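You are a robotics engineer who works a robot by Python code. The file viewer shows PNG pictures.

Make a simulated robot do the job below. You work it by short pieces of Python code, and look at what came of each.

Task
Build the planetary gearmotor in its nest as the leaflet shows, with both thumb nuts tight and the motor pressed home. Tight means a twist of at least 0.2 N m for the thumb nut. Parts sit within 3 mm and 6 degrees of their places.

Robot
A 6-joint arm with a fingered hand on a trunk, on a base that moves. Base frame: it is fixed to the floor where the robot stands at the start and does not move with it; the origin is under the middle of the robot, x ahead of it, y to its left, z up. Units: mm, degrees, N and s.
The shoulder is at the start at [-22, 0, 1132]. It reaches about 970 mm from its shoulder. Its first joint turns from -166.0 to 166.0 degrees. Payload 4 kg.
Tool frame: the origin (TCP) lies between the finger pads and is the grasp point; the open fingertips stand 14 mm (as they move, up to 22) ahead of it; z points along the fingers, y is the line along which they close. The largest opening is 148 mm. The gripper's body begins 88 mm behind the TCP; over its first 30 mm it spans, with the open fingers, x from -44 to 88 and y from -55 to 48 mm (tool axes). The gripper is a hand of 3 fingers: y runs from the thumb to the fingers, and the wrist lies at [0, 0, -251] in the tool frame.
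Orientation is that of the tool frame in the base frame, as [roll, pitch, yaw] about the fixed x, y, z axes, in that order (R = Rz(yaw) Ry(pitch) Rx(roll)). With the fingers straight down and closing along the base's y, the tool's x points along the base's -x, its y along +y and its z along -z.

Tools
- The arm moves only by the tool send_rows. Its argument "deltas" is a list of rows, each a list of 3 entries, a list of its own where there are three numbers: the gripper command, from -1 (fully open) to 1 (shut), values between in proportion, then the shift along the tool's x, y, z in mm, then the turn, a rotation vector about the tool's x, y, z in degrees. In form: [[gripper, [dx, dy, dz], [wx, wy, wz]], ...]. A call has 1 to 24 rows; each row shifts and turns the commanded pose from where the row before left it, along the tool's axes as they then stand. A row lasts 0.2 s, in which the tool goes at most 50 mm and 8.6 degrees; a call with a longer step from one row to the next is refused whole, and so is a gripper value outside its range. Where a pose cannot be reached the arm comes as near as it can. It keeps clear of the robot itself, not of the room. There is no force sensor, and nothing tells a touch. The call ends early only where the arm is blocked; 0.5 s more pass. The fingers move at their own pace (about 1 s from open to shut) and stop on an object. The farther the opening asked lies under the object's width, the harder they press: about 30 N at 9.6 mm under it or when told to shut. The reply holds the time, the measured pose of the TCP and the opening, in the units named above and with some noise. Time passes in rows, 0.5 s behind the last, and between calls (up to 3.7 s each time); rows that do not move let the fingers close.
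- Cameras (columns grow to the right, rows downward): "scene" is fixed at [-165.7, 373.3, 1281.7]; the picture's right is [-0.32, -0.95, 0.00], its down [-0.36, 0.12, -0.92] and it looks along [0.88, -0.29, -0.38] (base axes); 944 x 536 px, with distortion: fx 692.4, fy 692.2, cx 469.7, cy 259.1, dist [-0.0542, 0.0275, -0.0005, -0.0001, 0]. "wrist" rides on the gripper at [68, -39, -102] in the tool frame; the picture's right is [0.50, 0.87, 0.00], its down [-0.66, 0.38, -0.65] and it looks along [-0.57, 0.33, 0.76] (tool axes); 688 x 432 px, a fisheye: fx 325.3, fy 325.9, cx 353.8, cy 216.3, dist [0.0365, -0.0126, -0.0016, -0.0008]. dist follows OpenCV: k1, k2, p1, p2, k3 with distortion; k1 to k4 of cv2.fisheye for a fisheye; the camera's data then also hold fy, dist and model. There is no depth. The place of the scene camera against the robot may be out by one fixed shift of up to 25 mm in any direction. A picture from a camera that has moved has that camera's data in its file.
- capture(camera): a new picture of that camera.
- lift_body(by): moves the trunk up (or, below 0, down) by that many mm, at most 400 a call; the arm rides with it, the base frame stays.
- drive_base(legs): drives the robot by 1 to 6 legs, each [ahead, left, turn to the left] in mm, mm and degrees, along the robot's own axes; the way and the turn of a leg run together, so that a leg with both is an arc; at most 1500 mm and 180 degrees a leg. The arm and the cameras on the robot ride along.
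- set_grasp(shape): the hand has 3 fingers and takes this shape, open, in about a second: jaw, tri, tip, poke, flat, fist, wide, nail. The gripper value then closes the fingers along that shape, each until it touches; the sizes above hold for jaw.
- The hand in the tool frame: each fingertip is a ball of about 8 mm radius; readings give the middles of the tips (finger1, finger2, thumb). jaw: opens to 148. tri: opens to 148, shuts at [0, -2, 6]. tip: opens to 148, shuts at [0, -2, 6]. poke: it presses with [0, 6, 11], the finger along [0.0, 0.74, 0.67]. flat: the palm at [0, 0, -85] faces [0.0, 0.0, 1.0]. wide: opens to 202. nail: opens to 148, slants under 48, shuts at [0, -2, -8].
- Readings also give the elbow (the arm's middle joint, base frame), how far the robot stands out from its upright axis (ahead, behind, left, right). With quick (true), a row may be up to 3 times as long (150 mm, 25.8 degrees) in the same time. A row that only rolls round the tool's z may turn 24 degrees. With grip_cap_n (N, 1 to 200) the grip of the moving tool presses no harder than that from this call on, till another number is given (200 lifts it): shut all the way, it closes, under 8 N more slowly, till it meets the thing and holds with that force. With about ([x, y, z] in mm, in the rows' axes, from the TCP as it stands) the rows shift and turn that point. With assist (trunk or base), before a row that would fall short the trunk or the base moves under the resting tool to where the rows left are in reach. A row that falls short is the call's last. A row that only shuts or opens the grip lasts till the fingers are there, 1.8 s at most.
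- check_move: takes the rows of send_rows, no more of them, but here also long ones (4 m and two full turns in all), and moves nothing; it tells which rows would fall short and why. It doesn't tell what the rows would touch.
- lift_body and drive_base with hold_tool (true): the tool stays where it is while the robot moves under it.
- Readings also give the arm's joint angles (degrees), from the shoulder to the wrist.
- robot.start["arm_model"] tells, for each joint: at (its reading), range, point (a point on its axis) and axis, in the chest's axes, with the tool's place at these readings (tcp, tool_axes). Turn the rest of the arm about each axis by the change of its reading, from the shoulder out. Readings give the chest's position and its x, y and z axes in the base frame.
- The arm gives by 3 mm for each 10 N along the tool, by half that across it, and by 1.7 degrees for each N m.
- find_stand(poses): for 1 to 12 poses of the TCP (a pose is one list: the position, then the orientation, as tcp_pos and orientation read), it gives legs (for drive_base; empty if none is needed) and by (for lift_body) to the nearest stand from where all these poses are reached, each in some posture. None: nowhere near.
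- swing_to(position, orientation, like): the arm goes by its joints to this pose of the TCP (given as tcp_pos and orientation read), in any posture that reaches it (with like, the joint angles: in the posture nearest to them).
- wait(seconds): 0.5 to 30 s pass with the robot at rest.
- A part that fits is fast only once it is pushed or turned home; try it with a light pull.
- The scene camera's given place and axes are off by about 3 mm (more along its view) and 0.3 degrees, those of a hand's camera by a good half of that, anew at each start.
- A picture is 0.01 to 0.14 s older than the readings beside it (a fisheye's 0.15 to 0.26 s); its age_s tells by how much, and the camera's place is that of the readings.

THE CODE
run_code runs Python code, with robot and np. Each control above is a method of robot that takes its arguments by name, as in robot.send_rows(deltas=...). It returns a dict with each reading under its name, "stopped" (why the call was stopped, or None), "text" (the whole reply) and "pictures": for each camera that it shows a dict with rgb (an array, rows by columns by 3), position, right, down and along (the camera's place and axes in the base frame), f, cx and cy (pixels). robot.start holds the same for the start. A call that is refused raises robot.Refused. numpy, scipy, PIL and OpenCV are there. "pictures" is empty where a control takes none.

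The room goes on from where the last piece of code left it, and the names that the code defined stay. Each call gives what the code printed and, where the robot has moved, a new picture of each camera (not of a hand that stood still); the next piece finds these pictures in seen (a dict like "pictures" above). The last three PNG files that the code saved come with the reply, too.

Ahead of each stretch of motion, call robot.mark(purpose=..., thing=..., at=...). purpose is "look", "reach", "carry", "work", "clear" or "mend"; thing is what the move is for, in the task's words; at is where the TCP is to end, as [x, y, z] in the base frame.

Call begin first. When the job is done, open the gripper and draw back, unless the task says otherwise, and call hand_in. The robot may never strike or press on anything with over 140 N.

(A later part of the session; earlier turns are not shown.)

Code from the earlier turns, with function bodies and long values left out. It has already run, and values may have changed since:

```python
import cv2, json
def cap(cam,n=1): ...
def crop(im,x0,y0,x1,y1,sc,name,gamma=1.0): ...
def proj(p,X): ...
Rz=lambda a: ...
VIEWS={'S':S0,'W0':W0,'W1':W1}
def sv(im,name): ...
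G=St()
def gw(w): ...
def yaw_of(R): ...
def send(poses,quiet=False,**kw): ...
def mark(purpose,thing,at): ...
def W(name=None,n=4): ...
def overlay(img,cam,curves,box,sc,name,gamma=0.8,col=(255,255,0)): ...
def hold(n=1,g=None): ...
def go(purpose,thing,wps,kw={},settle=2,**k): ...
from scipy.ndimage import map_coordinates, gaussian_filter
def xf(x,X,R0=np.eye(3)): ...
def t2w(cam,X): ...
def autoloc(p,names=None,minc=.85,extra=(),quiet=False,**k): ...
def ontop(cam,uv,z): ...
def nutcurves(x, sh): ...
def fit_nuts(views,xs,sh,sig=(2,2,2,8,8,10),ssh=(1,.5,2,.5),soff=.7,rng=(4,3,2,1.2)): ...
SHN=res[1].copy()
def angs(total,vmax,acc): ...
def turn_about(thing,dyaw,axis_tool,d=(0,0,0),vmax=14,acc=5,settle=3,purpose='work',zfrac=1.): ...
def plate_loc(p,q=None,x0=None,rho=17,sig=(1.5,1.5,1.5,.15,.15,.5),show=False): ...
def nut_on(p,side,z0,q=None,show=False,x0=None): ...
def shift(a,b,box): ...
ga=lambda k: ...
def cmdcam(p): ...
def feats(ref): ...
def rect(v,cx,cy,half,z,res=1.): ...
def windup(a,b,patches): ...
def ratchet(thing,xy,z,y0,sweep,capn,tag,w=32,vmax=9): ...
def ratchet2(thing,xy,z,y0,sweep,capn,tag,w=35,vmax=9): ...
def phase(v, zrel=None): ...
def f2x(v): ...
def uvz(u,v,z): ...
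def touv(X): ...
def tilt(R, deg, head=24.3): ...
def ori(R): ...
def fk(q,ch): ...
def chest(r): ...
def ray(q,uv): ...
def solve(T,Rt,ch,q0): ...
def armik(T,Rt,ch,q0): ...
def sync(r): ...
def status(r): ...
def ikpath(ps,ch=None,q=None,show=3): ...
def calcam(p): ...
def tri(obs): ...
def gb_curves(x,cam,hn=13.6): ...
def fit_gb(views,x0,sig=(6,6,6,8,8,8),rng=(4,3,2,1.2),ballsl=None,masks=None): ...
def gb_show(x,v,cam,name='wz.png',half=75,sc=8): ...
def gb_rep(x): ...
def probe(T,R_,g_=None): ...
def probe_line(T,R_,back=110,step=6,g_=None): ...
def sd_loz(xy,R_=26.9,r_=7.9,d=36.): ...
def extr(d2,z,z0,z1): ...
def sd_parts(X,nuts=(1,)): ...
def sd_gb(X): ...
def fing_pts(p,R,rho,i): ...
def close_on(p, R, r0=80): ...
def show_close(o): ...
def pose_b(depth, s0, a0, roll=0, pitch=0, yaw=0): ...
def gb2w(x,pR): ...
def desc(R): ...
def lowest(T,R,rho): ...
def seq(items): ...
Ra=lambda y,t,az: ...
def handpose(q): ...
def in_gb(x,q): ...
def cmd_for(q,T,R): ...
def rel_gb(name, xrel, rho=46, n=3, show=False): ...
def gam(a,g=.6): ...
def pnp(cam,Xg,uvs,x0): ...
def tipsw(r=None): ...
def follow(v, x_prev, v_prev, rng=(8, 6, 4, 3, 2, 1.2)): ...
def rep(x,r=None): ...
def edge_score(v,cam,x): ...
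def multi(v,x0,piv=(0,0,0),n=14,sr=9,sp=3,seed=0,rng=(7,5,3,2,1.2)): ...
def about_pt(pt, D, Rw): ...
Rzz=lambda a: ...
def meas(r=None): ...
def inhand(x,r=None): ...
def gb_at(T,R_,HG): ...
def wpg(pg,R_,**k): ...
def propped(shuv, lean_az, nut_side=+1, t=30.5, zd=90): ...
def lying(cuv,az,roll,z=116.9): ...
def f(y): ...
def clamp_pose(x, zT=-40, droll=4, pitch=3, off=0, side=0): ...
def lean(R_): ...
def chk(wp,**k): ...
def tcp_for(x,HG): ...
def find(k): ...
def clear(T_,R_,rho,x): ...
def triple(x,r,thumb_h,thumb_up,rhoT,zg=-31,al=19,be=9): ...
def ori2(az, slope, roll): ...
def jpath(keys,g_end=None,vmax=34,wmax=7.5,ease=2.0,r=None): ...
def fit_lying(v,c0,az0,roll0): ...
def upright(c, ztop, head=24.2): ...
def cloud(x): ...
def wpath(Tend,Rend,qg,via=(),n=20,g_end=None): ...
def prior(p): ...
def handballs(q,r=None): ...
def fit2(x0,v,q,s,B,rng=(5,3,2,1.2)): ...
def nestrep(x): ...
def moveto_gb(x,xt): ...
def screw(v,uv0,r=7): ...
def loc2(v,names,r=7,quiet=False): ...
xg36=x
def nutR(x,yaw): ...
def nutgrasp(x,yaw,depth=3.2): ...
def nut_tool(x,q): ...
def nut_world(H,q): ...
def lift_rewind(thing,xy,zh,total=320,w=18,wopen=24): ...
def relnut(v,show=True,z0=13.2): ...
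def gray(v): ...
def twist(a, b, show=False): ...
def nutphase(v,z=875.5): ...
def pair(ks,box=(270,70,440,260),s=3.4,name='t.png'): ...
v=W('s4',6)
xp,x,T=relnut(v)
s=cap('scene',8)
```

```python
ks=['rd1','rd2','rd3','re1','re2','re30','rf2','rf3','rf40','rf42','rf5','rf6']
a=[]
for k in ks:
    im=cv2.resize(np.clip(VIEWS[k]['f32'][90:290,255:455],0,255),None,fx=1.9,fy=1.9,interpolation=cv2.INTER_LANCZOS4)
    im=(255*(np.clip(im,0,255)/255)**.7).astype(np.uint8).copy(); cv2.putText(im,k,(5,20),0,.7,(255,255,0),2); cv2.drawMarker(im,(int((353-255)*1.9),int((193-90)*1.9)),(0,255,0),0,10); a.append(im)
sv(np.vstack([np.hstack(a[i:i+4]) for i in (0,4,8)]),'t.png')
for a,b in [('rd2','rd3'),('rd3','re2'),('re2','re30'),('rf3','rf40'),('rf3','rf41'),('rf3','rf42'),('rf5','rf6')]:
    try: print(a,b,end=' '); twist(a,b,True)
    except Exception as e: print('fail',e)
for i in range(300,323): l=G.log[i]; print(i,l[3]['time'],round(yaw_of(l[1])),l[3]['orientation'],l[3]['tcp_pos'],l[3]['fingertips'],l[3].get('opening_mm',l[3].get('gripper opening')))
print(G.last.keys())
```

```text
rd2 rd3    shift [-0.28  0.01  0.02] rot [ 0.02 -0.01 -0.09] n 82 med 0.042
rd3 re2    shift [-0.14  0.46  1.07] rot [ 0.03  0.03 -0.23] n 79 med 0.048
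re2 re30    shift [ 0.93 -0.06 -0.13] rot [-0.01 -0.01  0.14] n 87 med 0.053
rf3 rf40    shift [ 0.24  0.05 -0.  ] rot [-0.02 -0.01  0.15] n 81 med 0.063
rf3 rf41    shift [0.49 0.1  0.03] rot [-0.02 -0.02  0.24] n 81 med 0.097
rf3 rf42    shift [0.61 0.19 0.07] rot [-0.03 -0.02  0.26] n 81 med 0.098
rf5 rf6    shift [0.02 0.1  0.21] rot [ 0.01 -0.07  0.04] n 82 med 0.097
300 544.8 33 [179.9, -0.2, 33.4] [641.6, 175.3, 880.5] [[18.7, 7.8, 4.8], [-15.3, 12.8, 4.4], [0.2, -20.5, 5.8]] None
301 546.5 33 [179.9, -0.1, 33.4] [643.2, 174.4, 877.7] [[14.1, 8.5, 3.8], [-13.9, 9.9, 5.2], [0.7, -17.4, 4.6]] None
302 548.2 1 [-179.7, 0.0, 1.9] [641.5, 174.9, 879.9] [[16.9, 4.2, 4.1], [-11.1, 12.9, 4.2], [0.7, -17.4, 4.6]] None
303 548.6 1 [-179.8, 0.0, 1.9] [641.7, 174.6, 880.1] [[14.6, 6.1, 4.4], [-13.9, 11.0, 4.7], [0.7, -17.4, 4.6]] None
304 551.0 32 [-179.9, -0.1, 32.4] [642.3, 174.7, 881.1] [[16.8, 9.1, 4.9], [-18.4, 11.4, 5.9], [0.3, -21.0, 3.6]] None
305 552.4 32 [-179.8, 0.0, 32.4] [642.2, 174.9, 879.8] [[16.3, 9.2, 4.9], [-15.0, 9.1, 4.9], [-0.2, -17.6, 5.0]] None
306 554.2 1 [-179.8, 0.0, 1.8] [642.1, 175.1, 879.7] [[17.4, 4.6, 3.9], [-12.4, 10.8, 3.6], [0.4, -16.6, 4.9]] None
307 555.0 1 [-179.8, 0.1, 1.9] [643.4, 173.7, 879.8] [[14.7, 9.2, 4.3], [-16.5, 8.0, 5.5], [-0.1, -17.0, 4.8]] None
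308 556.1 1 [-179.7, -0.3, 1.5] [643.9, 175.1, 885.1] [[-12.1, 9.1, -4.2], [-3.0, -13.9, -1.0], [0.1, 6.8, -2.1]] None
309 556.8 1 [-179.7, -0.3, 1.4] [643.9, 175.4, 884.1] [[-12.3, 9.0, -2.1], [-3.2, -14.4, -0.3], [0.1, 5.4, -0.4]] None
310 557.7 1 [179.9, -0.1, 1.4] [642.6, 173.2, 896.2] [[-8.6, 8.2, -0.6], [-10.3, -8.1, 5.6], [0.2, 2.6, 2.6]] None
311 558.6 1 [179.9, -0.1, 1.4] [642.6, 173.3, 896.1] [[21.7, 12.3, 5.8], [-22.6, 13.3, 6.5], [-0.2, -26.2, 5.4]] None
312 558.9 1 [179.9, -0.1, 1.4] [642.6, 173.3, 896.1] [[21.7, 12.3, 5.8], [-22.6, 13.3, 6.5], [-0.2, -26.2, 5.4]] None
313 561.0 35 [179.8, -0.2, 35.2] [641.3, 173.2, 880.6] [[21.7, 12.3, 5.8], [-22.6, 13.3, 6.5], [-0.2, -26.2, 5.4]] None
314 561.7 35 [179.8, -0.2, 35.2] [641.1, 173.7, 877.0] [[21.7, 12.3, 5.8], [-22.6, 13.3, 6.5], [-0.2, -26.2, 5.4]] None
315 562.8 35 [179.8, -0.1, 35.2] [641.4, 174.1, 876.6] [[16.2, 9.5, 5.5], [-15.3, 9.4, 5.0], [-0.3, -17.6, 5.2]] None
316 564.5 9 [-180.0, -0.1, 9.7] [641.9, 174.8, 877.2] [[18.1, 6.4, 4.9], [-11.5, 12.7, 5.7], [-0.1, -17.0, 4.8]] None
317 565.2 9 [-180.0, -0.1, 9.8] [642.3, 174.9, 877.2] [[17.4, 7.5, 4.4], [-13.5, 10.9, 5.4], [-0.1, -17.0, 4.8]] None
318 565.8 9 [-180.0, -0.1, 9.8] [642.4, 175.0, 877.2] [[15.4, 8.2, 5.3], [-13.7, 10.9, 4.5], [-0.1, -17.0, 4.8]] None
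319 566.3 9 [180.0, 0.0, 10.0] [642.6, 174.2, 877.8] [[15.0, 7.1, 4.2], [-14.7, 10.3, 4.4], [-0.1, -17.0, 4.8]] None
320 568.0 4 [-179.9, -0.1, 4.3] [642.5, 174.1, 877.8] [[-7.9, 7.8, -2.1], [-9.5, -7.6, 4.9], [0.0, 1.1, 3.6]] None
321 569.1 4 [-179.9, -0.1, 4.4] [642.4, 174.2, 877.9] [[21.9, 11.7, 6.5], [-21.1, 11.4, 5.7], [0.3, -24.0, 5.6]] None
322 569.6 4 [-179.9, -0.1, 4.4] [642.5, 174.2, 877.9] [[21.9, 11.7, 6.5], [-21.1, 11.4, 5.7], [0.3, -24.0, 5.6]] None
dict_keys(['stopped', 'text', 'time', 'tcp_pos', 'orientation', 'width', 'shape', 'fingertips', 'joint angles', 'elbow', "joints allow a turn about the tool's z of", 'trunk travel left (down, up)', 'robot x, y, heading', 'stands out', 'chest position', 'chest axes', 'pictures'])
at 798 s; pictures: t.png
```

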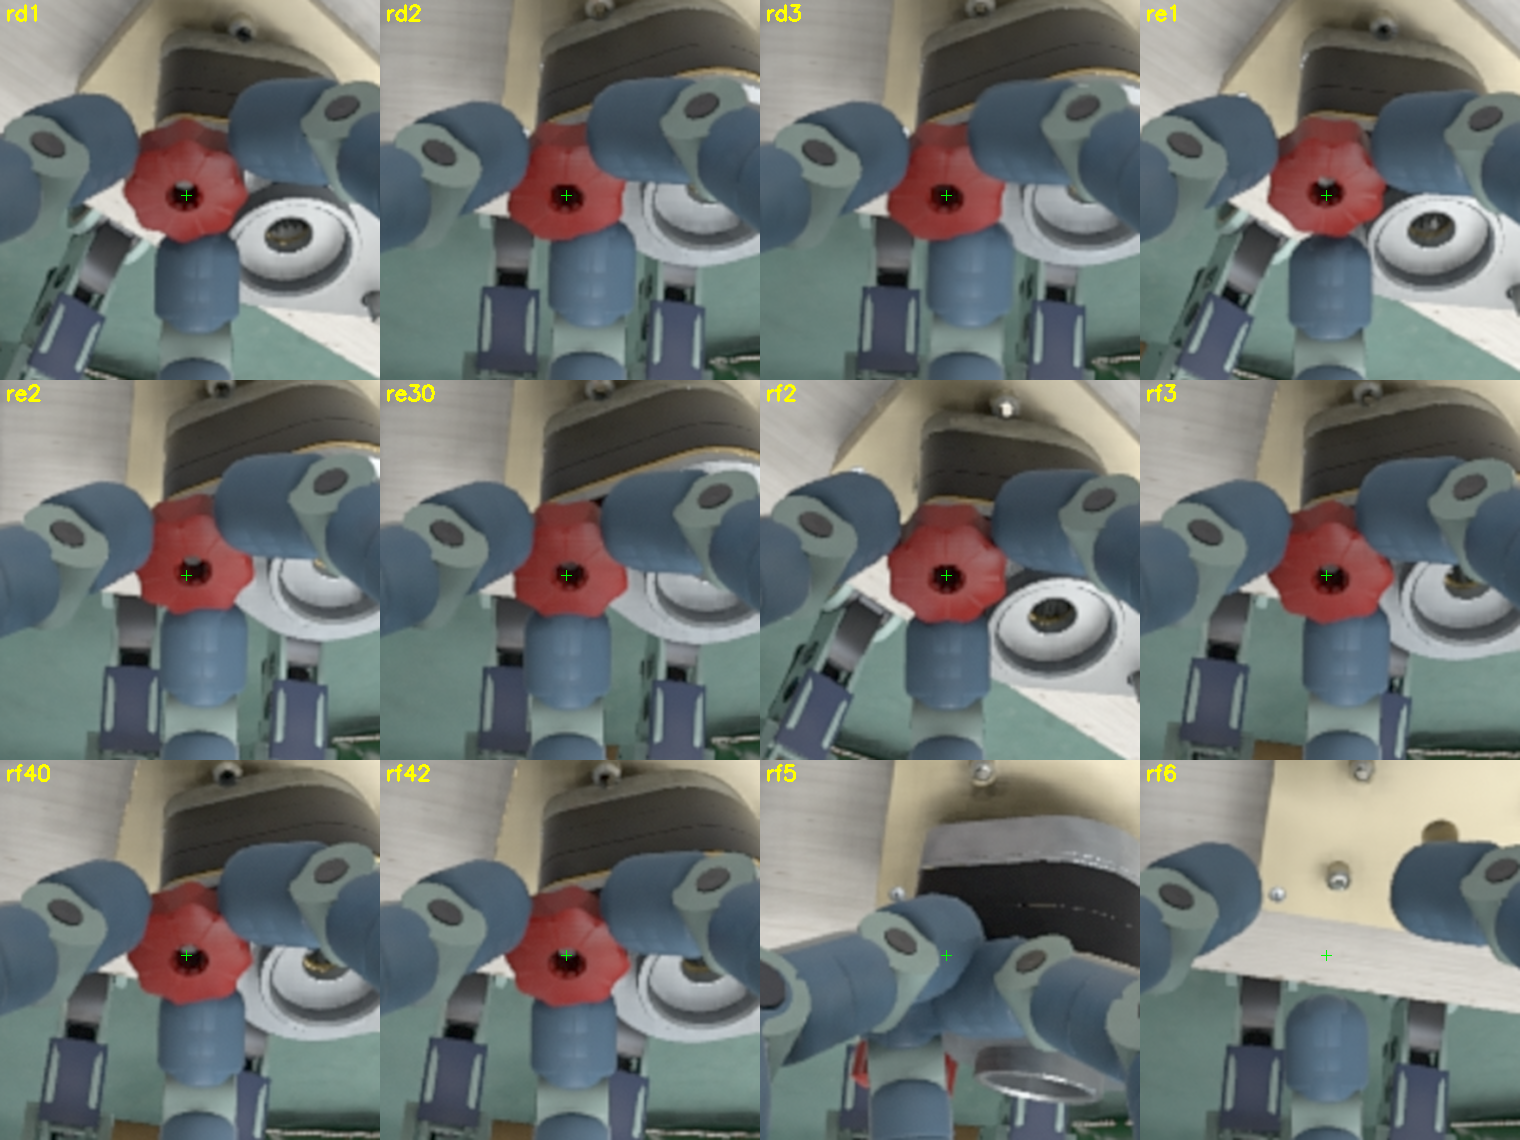

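```python
R0=G.R.copy(); P0=G.p.copy()
ps=[(P0+[0,0,0.3],Rz(3)@R0,gw(37)),(P0+[0,0,1.5],Rz(8)@R0,gw(37)),(np.r_[672.2,109.6,884],Rz(12)@R0,gw(37)),(np.r_[672.4,109.6,890],Rz(14)@R0,gw(37)),(np.r_[672.4,109.6,894],Rz(18)@R0,gw(37))]
for a in angs(216-90,22,8): ps.append((np.r_[672.4,109.6,894.],Rz(18+a)@R0,gw(33)))
mark('mend','right thumb nut',ps[-1][0]); r=send(ps+[ps[-1]]*2,quick=True)
v=W('s5',6); q=autoloc(v,search=4,minc=.75); xp,x,T=nut_on(v,-1,13.2,q=q,show=True,x0=xg36); print(T,x)
s=cap('scene',8); VIEWS['sc5']=s; crop(s['f32'],375,265,480,375,9,'s.png',.7)
```

```text
t 801.6 tcp [671.9 108.3 891.9] cmd [672.4 109.6 894. ] err [-0.5 -1.3 -2.1] rot err [ 0.   0.  -0.1] yaw 216.0 w 32.7 stopped None
   tips [[21.0, 11.5, 5.6], [-20.6, 12.0, 6.0], [-0.5, -23.9, 6.6]] q [-1.5, 28.2, 0.0, 112.8, -0.3, 31.9, -99.6]
  loc shift [ 0.01 -0.41  0.33] [-0.03 -0.03  0.04] {'nsFR': 0.17, 'nsBR': 0.15, 'bsFL': 0.5, 'matFL': 0.29}
  plate [657.9  142.42 862.32  -0.54   0.04  22.77] 0.35 90 | nut h 13.41 dxy [0.73 0.09] phase 8.3 e 0.28 | stud-T [ -1.21   0.12 -30.84]
[673.03 109.23 893.48] [672.55 109.44 875.73  -0.42   1.13   8.3 ]
at 802 s; pictures: scene, wrist, w2.png, wz.png, s.png
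```

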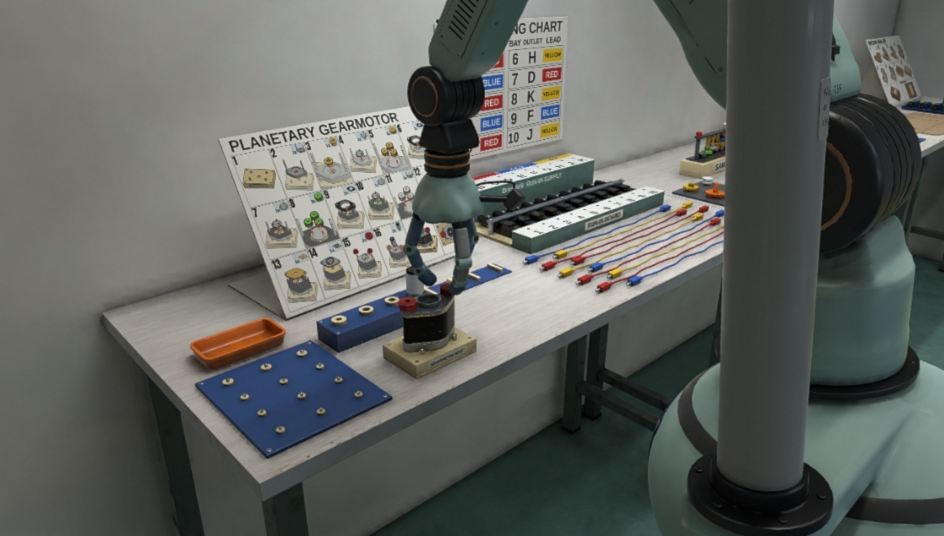

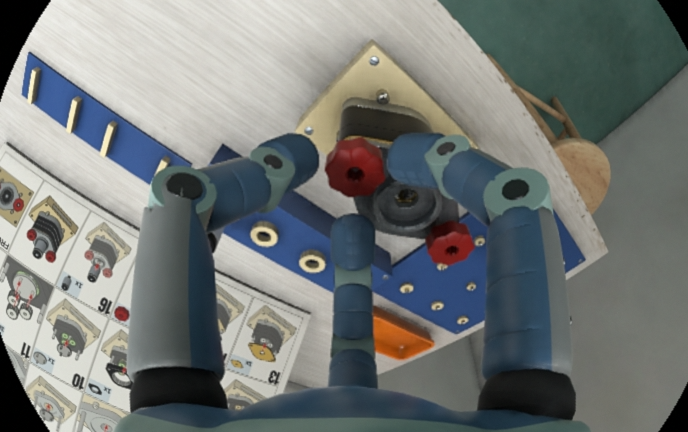

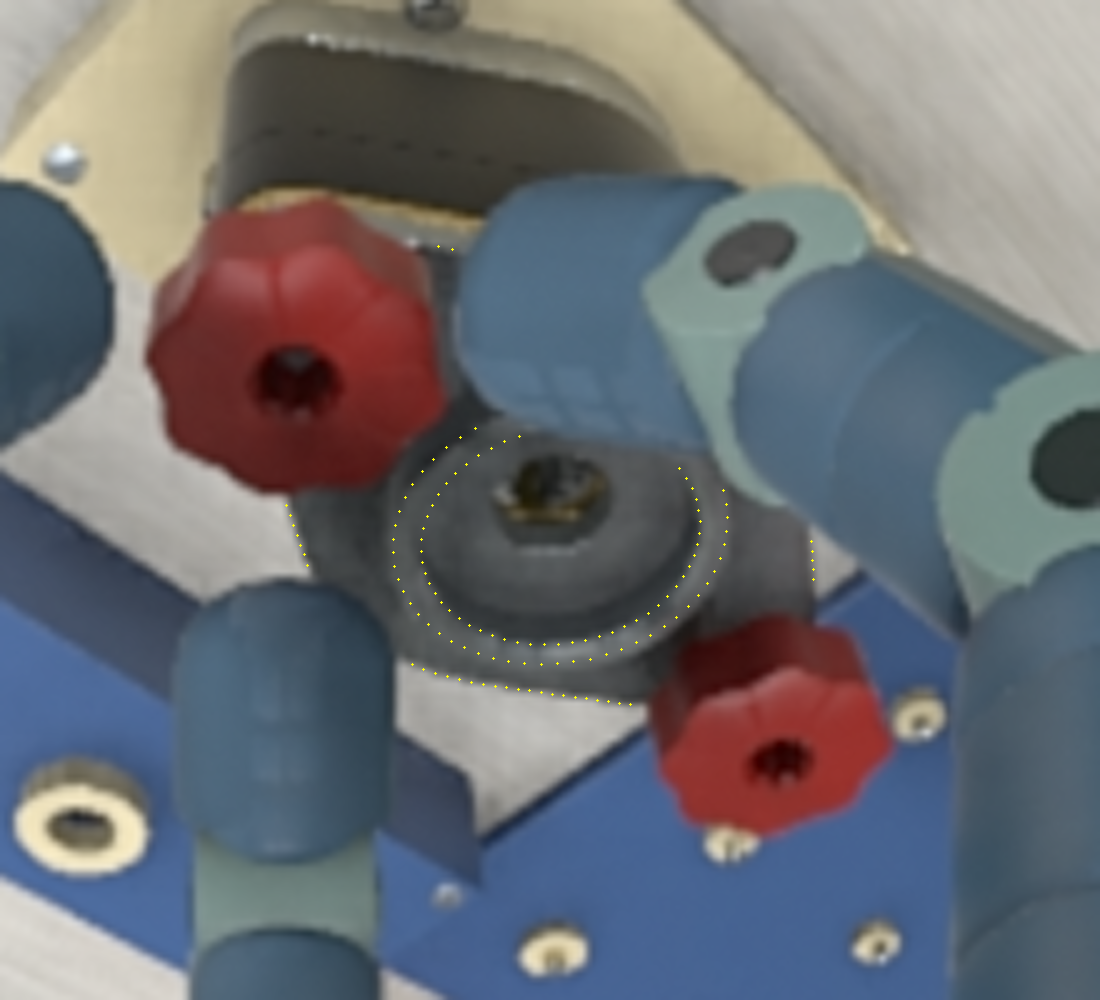

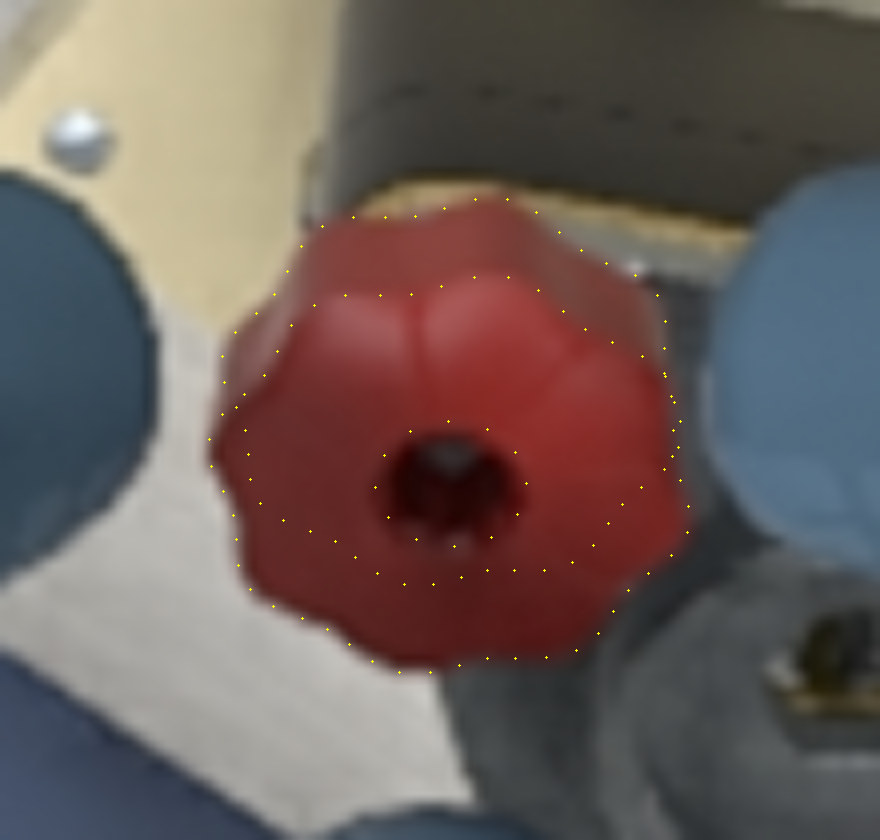

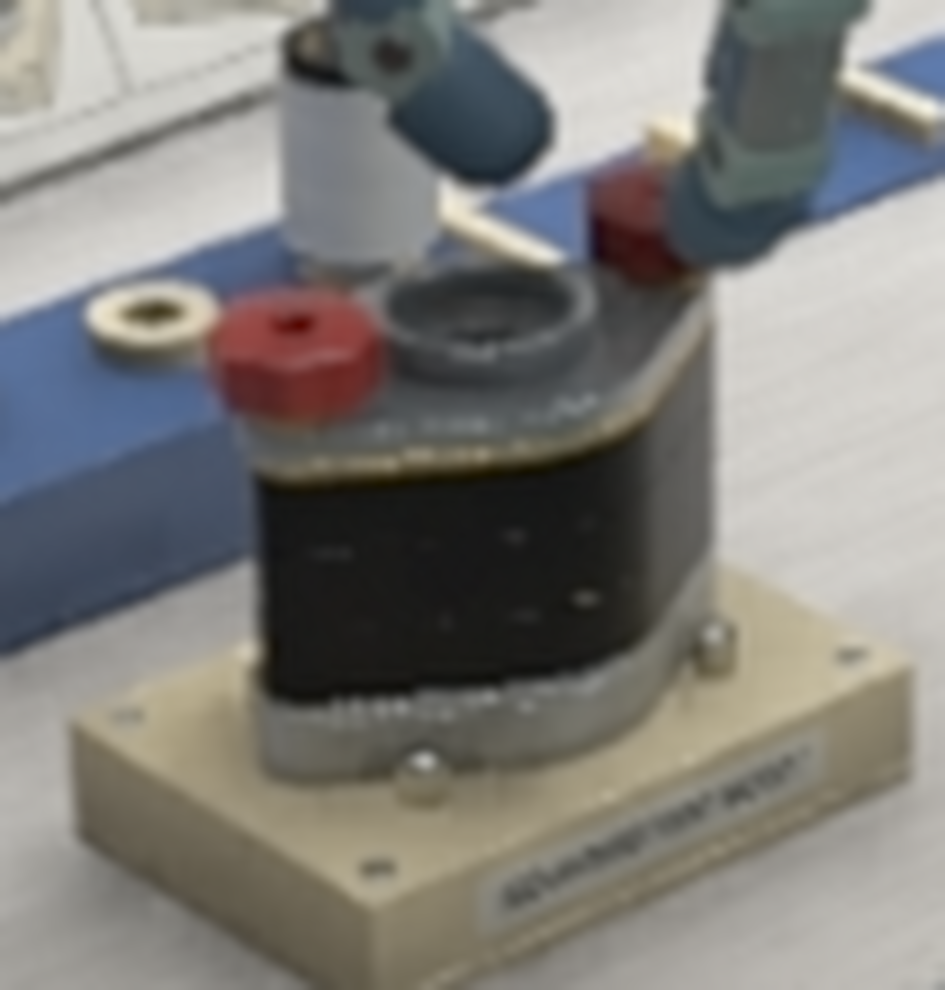

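```python
r=go('reach','right thumb nut',[dict(p=[671.9,109.9,877.3],yaw=215,w=32,v=20)],settle=2)
def nutphase(v,z=875.6,box=(176,212,336,372),show=True,ph0=(0,11,22,33)):
    q=cmdcam(v); best=None
    im=v['f32']; y0,y1,x0,x1=box; sub=im[y0:y1,x0:x1]; red=cv2.dilate(((sub[...,0]>1.6*sub[...,1])&(sub[...,0]>25)).astype(np.uint8),np.ones((3,3),np.uint8))
    d=np.clip(20-gaussian_filter(sub.max(2),.7),0,None); yy,xx=np.mgrid[y0:y1,x0:x1]; u0=((d*xx).sum()/d.sum(),(d*yy).sum()/d.sum()); c=ontop(q,u0,z)
    for ph in ph0:
        try: res=fit_nuts([(im,q)],np.r_[c,0,0,ph][None],SHN,sig=(.5,.5,.4,.5,.5,12),ssh=(.02,.02,.05,.1),soff=.01,rng=(3,2,1.2))
        except ValueError: continue
        if best is None or res[3]<best[3]: best=res
    x=best[0][0]; u=proj(q,x[None,:3])[0].astype(int)
    if show: overlay(im,q,[c_[::2] for c_ in nutcurves(x,SHN)[0]],(u[0]-55,u[1]-60,u[0]+55,u[1]+45),8,'wz.png')
    print('  phase',round(x[5]%45,1),'e',round(best[3],2),'hole px',np.round(u0,1)); return x
v=W('t1',6); q=autoloc(v,search=4,minc=.75); T=t2w(q,[0,0,0]); print('T',T, 'nut-T',np.array([672.55,109.44,875.6])-T); x=nutphase(v); pair(['rd1','t1'],box=(255,90,455,290),s=3)
```

```text
t 802.7 tcp [671.3 108.8 877.3] cmd [671.9 109.9 877.3] err [-0.6 -1.1  0. ] rot err [ 0.06 -0.08 -0.  ] yaw 215.0 w 32.8 stopped None
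   tips [[21.0, 11.5, 5.6], [-20.9, 11.4, 5.1], [-0.5, -23.9, 6.6]] q [-1.5, 30.0, 0.0, 112.8, -0.2, 29.9, -98.8]
  loc shift [ 0.6   0.84 -0.06] [-0.13 -0.06 -0.03] {'nsFR': 0.13, 'bsFL': 0.46, 'matFL': 0.28}
T [672.7  109.38 877.93] nut-T [-0.15  0.06 -2.33]
  phase 9.0 e 0.29 hole px [352.8 193.1]
at 803 s; pictures: scene, wrist, wz.png, t.png
```

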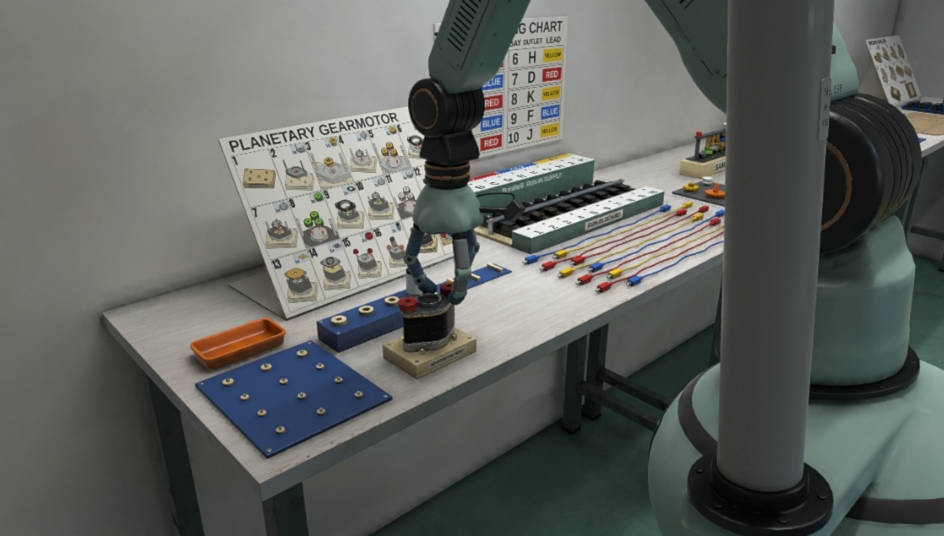

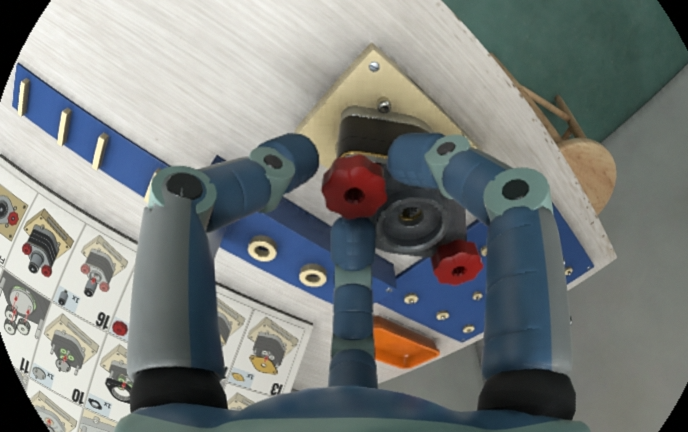

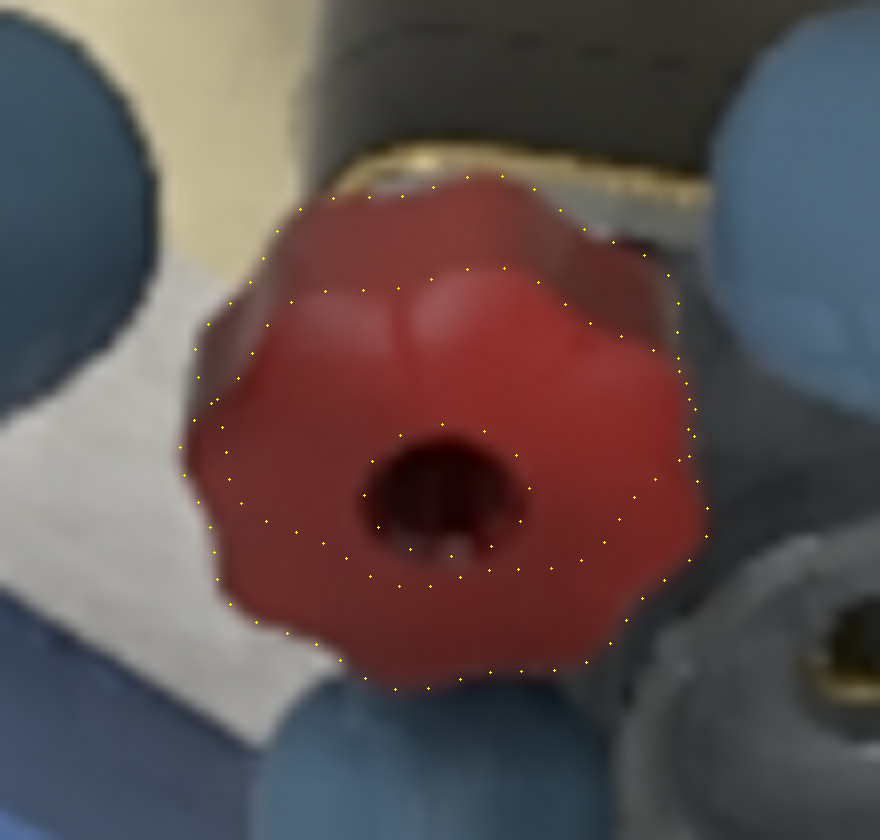

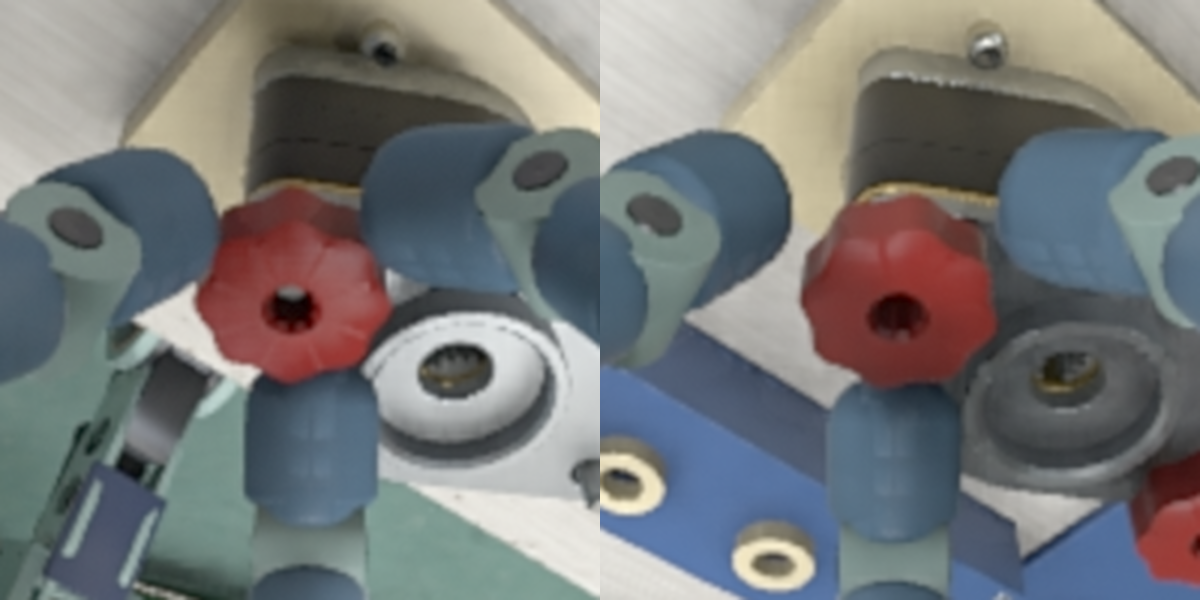

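```python
def holepx(v):
    im=v['f32']; sub=im[160:226,320:390]; red=((sub[...,0]>1.7*sub[...,1])&(sub[...,0]>35)).astype(np.uint8)
    n,lab,st,ce=cv2.connectedComponentsWithStats(cv2.morphologyEx(red,cv2.MORPH_CLOSE,np.ones((3,3),np.uint8))); k=1+st[1:,4].argmax()
    hull=np.zeros_like(red); cv2.fillConvexPoly(hull,cv2.convexHull(np.argwhere(lab==k)[:,::-1].astype(np.int32)),1); hull=cv2.erode(hull,np.ones((13,13),np.uint8))
    d=np.clip(22-gaussian_filter(sub.max(2),.7),0,None)*hull; yy,xx=np.mgrid[160:226,320:390]
    return np.array([(d*xx).sum(),(d*yy).sum()])/max(d.sum(),1e-6)
print(holepx(VIEWS['t1']),holepx(VIEWS['s2']),holepx(VIEWS['rd2']),holepx(VIEWS['rf42']))
def tighten(tag,w,sweep,dz=-2.,holds=0,wopen=32):
    th='right thumb nut'; u0=holepx(VIEWS[tag+'1'])
    mark('work',th,G.p); r=send(hold(1,gw(w)),grip_cap_n=200)
    u=holepx(W(tag+'g',1)); print('   gripped',u.round(1))
    if np.linalg.norm(u-u0)<7:
        r=turn_about(th,-sweep,(0,-.3),d=(0,0,dz),zfrac=.15,vmax=8,acc=3,settle=1)
        u=holepx(W(tag+'2',2)); print('   turned',u.round(1))
        for i in range(holds):
            if np.linalg.norm(u-u0)>7: break
            r=send(hold(1)); u=holepx(W(tag+'2',2)); print('   held',u.round(1))
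    mark('work',th,G.p); r=send(hold(1,gw(wopen))+hold(2,gw(wopen))); W(tag+'3',4)
tighten('t',17,24)
print('twist',twist('t2','t3',True)/-1.7); nutphase(VIEWS['t2']); nutphase(VIEWS['t3']); pair(['tg','t2','t3'],box=(255,90,455,290),s=2.5)
```

```text
[352.8  193.34] [376.07 190.05] [353.34 192.48] [354.48 196.  ]
t 803.8 tcp [672.  108.2 876.4] cmd [671.9 109.9 877.3] err [ 0.1 -1.7 -0.9] rot err [-0.03  0.22  0.1 ] yaw 215.0 w 25.2 stopped None
   tips [[16.9, 8.0, 5.0], [-14.4, 9.1, 3.8], [-0.2, -17.4, 3.9]] q [-1.5, 30.2, 0.0, 112.7, -0.3, 30.1, -98.8]
   gripped [353.2 194.9]
t 805.7 tcp [672.6 108.  874.6] cmd [672.01 109.95 875.3 ] err [ 0.59 -1.95 -0.7 ] rot err [-0.08 -0.12  0.4 ] yaw 191.0 w 24.9 stopped None
   tips [[19.9, 1.4, 3.7], [-10.6, 12.9, 4.3], [-0.2, -17.4, 3.9]] q [-1.5, 30.3, 0.0, 112.8, -0.7, 29.8, -74.7]
   turned [354.4 193.8]
t 807.2 tcp [670.8 108.2 874.3] cmd [672.01 109.95 875.3 ] err [-1.21 -1.75 -1.  ] rot err [ 0.06 -0.29 -0.2 ] yaw 191.0 w 31.6 stopped None
   tips [[21.7, 4.0, 4.8], [-13.5, 13.9, 2.9], [-0.2, -20.7, 4.2]] q [-1.6, 30.2, 0.0, 113.1, -0.5, 29.2, -74.2]
   shift [ 0.06  0.68 -0.36] rot [ 0.16 -0.29 -0.62] n 140 med 0.185
twist 0.3641140389109035
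  phase 7.7 e 0.37 hole px [354.3 193.4]
  phase 7.5 e 0.29 hole px [350.4 195. ]
at 807 s; pictures: scene, wrist, wz.png, t.png
```

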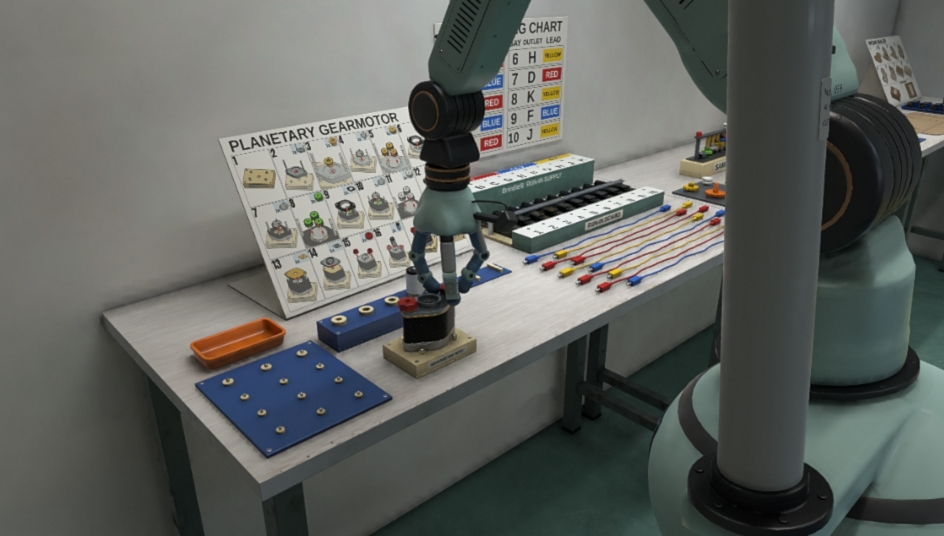

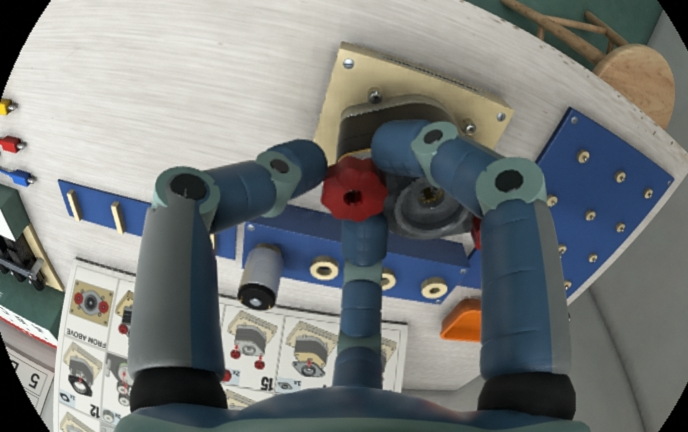

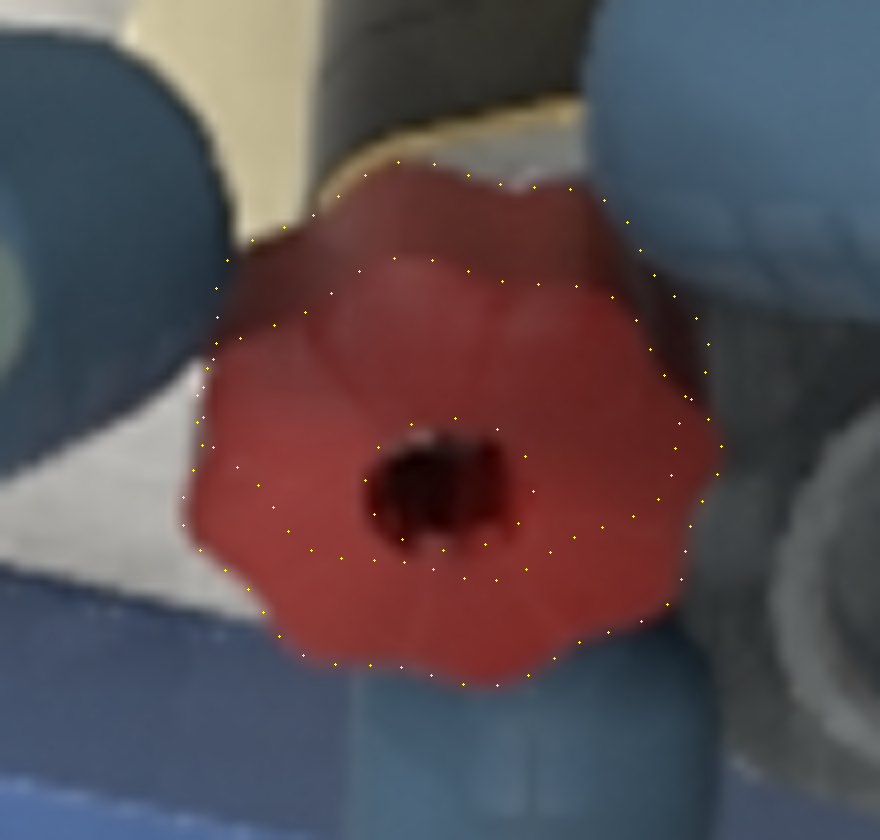

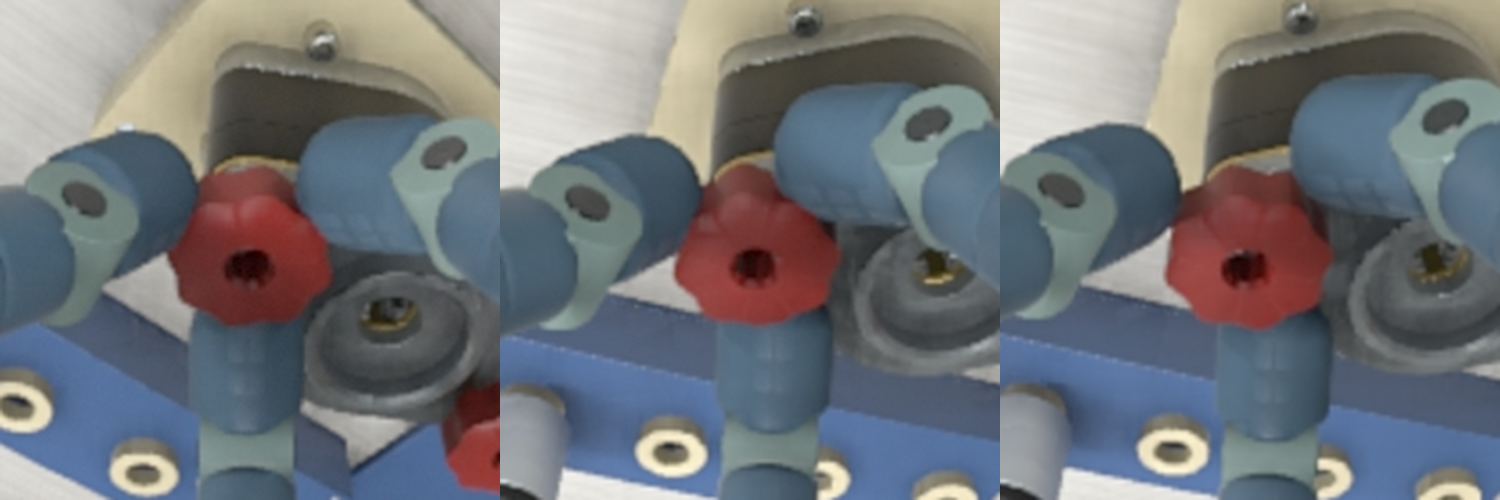

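```python
v=W('t4',6)
for k in ['t1','tg','t2','t3','t4']:
    vv=VIEWS[k]; q=autoloc(vv,search=5,minc=.7); print(k,'T',t2w(q,[0,0,0]).round(2),'cmd',vv['cmd'][0],'read',vv['tcp'],'yaw',round(np.degrees(np.arctan2(*(handpose(q)[1][[1,0],0]))),2))
twist('t3','t4',True); print(SHN)
s=cap('scene',8); VIEWS['sc6']=s; crop(s['f32'],400,265,480,345,12,'s.png',.7)
pair(['t2','t3','t4'],box=(295,100,475,280),s=2.8)
```

```text
loc shift [ 0.6   0.84 -0.06] [-0.13 -0.06 -0.03] {'nsFR': 0.13, 'bsFL': 0.46, 'matFL': 0.28}
t1 T [672.7  109.38 877.93] cmd [671.9 109.9 877.3] read [671.3 108.8 877.3] yaw -144.93
  loc shift [ 0.68 -0.16  0.13] [-0.1  -0.08 -0.  ] {'nsFR': 0.17, 'bsFL': 0.34, 'matFL': 0.24}
tg T [672.52 109.05 878.06] cmd [671.9 109.9 877.3] read [672.  108.2 876.4] yaw -144.91
  loc shift [-0.95 -0.   -0.58] [-0.03  0.13  0.09] {'nsFR': 0.09, 'nsFL': 0.23, 'bsFL': 0.36, 'matFR': 0.23, 'matFL': 0.57}
t2 T [673.41 108.44 876.49] cmd [672.01 109.95 875.3 ] read [672.6 108.  874.6] yaw -168.39
  loc shift [-0.55  0.63  0.17] [-0.16 -0.    0.06] {'nsFR': 0.17, 'nsFL': 0.05, 'bsFL': 0.16, 'bsFR': 0.24, 'matFR': 0.23, 'matFL': 0.53}
t3 T [673.05 109.69 875.09] cmd [672.01 109.95 875.3 ] read [670.8 108.2 874.3] yaw -169.09
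  loc shift [-0.55  0.63  0.18] [-0.16 -0.    0.06] {'nsFR': 0.17, 'nsFL': 0.05, 'bsFL': 0.15, 'bsFR': 0.24, 'matFR': 0.23, 'matFL': 0.53}
t4 T [673.06 109.69 875.09] cmd [672.01 109.95 875.3 ] read [670.8 108.2 874.3] yaw -169.09
   shift [-0. -0.  0.] rot [ 0.  0. -0.] n 148 med 0.003
[12.85  0.62  8.59  4.14]
at 807 s; pictures: s.png, t.png
```

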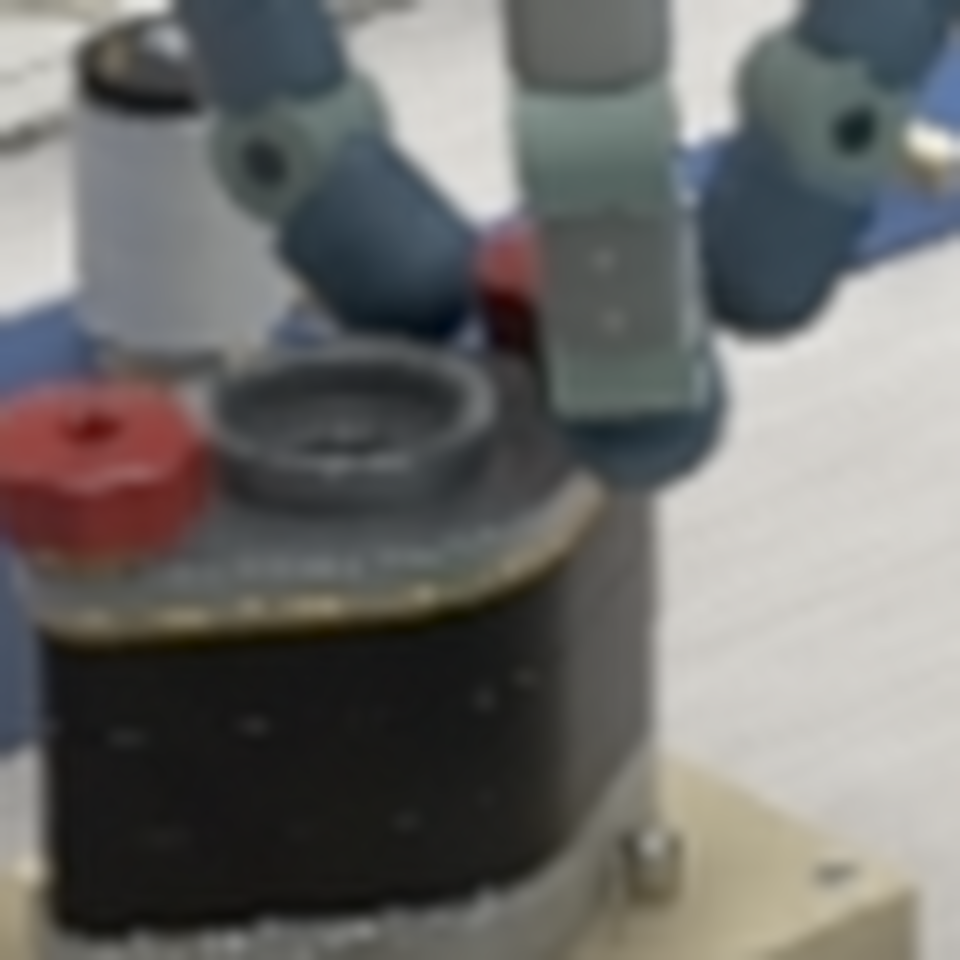

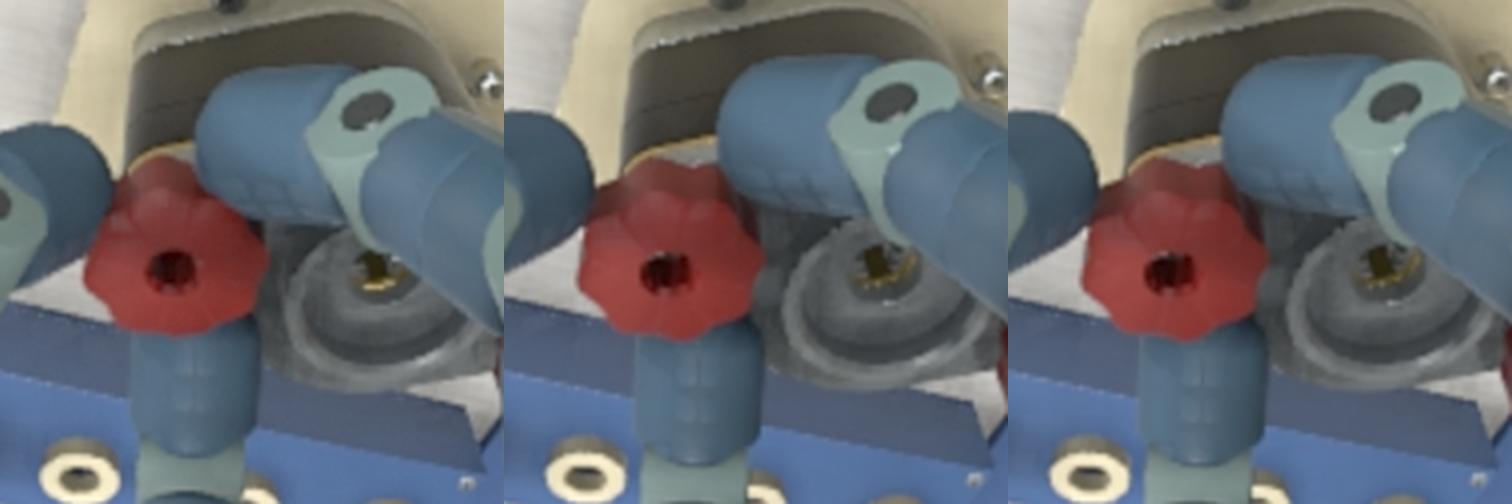

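```python
xs=np.r_[657.9,142.4,862.4,0,0,22.7]
def reg(k):
    v=VIEWS[k]; q=autoloc(v,search=5,minc=.7,quiet=True); xp,e,n=plate_loc(v,q,x0=xs,sig=(1.5,1.5,1.,.1,.1,.3)); print(k,xp.round(2),e,n)
    return q,xp
QS={k:reg(k) for k in ['s5','t1','r11','s1','r5','r9']}
```

```text
s5 [657.9  142.33 862.36  -0.36   0.04  22.85] 0.34 88
t1 [657.75 142.24 862.07  -0.12  -0.04  22.8 ] 0.38 104
no landmarks
r11 [657.8  142.5  863.     0.01   0.22  22.43] 0.33 172
s1 [658.14 141.54 862.31   0.04   0.25  22.12] 0.33 154
r5 [657.75 141.81 862.29   0.02   0.06  22.75] 0.29 34
r9 [657.83 141.27 862.82   0.03   0.1   22.67] 0.34 40
at 807 s; pictures: none, as the robot has not moved
```

```python
def regq(k):
    q,xp=QS[k]; q=dict(q); q['position']=q['position']+(xs[:3]-xp[:3]); return (VIEWS[k]['f32'],q)
for side,ks,ph in [(-1,['s5','t1','r11','s1'],8.3),(1,['s5','t1','s1','r9','r5'],27.)]:
    c=xf(xs,[[0,36*side,13.1]])[0]
    xx,sh,off,e=fit_nuts([regq(k) for k in ks],np.r_[c,0,0,ph][None],SHN,sig=(1,1,2,.5,.5,8),ssh=(.02,.02,.05,.1),soff=.1,rng=(3,2,1.2))
    print(side,xx.round(2),'h',round(xx[0,2]-xs[2],2),'dxy',(xx[0,:2]-c[:2]).round(2),'e',round(e,2))
```

```text
-1 [[672.41 108.98 876.46   0.46   0.31   8.25]] h 14.06 dxy [ 0.61 -0.2 ] e 0.32
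1 [[643.77 174.54 876.62   0.31  -0.19  27.47]] h 14.22 dxy [-0.24 -1.07] e 0.29
at 807 s; pictures: none, as the robot has not moved
```

```python
def cr(k,X,h=48,s=4.2,g=.75):
    v=VIEWS[k]; q=prior(v); u=proj(q,np.array([X]))[0].astype(int); im=np.pad(v['f32'],((h,h),(h,h),(0,0)))[u[1]:u[1]+2*h,u[0]:u[0]+2*h]
    im=cv2.resize(np.clip(im,0,255),None,fx=s,fy=s,interpolation=cv2.INTER_LANCZOS4); im=(255*(np.clip(im,0,255)/255)**g).astype(np.uint8).copy(); cv2.putText(im,k,(5,20),0,.7,(255,255,0),2); return im
a=[cr(k,[796,126,838]) for k in ['s4','t4','r0','r9','r1','r7']]
sv(np.vstack([np.hstack(a[:3]),np.hstack(a[3:])]),'t.png')
crop(VIEWS['sc5']['f32'],370,170,480,300,8,'s.png',.8)
print([k for k in VIEWS][:400])
```

```text
['S', 'W0', 'W1', 'W2', 'W3', 'W5', 'W6', 'W7', 'W8', 'W10', 'W11', 'W12', 'W13', 'W14', 'mend0', 'mend1', 'b3g', 'b3l', 'b3d', 'b3g2', 'b3l2', 'tmp', 'b3g3', 'b3g4', 'b3l3', 'nail28', 'nd', 'nd2', 'ng', 'ng2', 'nl', 'h1', 'h1b', 'h1c', 'b2h', 'b2g', 'b2f', 'b2l', 'h2', 'b2s', 'b2t', 'b2t2', 'b2f2', 't1', 't2', 't3', 't4', 'h2_0', 'h2_1', 'h2b', 'pre', 'h2c', 'b1_at', 'held', 'h3', 'h3b', 'h3b2', 'h3c', 'rA', 'rA2', 'rA3', 'rA4', 'rA5', 'rA6', 'rA7', 'rA8', 'c2h', 'c2g', 'c2n', 'c2n2', 'c2n3', 'c2r', 'g3_at', 'g1h', 'g1b', 'g1c', 'g2_at', 'g2h', 'g2l', 'g2d', 'g1_at', 'g1l', 'g1m', 'g1d', 'ring_h', 'rC_h', 'ring_g', 'r2a', 'r2b', 'r2c', 'r2d', 'r2e', 'r2f', 'r2g', 'r2h', 'r2i', 'r2j', 'c3h', 'c3g', 'c3n', 'c3n2', 'c3r', 'w3_at', 'w3h', 'w3l', 'w3d', 'w1_at', 'w1held', 'w1h', 'w1l', 'w1d', 'w1m0', 'w1m1', 'w2_at', 'w2h', 'w2l', 'w2m', 'w2n', 'w2o', 'rB_h', 'r3a', 'r3b', 'r3c', 'r3d', 'r3e', 'gp_h', 'gp_g', 'gp_o', 'gp_p', 'gp_g2', 'gp_l', 'gp_d', 'gp_e', 'gp_f', 'gp_i', 'gp_j', 'gp_k', 'mp_a', 'mp_b', 'mp_c', 'mp_d', 'mp_e', 'mp_f', 'n2_a', 'n2_b',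 'n2_c', 'n2_d', 'n2_e', 'n2_f', 'n2_g', 'tipS', 'tip_a', 'tip_b', 'tip_c', 'tip_d', 'tip_e', 'tip_f', 'tip_g', 'tip_h', 'tip_i', 'tip_j', 'tip_k', 'tip_l', 'tip_m', 'up_a', 'nl_a', 'nl_b', 'nl_c', 'nl_d', 's_nl_d', 'nl_e', 's_nl_e', 'nl_f', 's_nl_f', 'nl_g', 's_nl_g', 'nl_h', 's_nl_h', 'nl_i', 's_nl_i', 'nl_j', 's_nl_j', 'nl_k', 'nl_l', 'nl_m', 'nl_n', 'nl_o', 's_nl_o', 'nl_p', 's_nl_p', 'nl_q', 'nl_r', 's_nl_r', 'nl_s', 'nl_t', 's_nl_t', 'nl_u', 's_nl_u', 'nl_v', 'nl_w', 'nl_x', 's_nl_x', 'ra0', 'ra1', 'ra2', 'rb0', 'rb1', 'rb2', 'rc0', 'rc1', 'rc2', 's_rc', 'rc3', 'rd0', 'rd1', 'rd2', 's_rd', 'rd3', 're1', 're2', 's_re', 're30', 're31', 're32', 'rf0', 's_rf0', 'rf1', 'rf2', 'rf3', 'rf40', 'rf41', 'rf42', 'rf5', 'rf6', 's_fall', 'fall0', 'fall1', 'fl0', 'fl1', 'fl2', 'fl3', 'fl4', 'fl5', 'fl6', 'fl7', 'fl8', 'fl9', 'fl10', 'g1', 'g2', 'g3', 'g4', 'g5', 'g6_0', 'g6_1', 'g6_2', 'g7', 'g8', 'g9', 'g10', 'g11', 'g12', 'g13', 'g14', 'g15_0', 'g15_1', 'g15_2', 'g16', 'g17', 'g18', 'g19', 'g20', 'g21', 'g22', 'g23', 'g24', 'g25', 'g26', 'g27', 'g28_7', 'g29', 'g30', 'g31', 'g32', 'g33', 's_g33', 'g34', 'g35', 'g36', 'g37', 'h0', 'h4', 'h5', 'h6', 'h7', 'h8', 'r0', 'r1', 'r2', 'r3', 'r4', 'r5', 'r6', 'r7', 'r8', 'r9', 'r10', 'r11', 's1', 's2', 's3', 's4', 'sc4', 's5', 'sc5', 'tg', 'sc6']
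at 807 s; pictures: t.png, s.png
```

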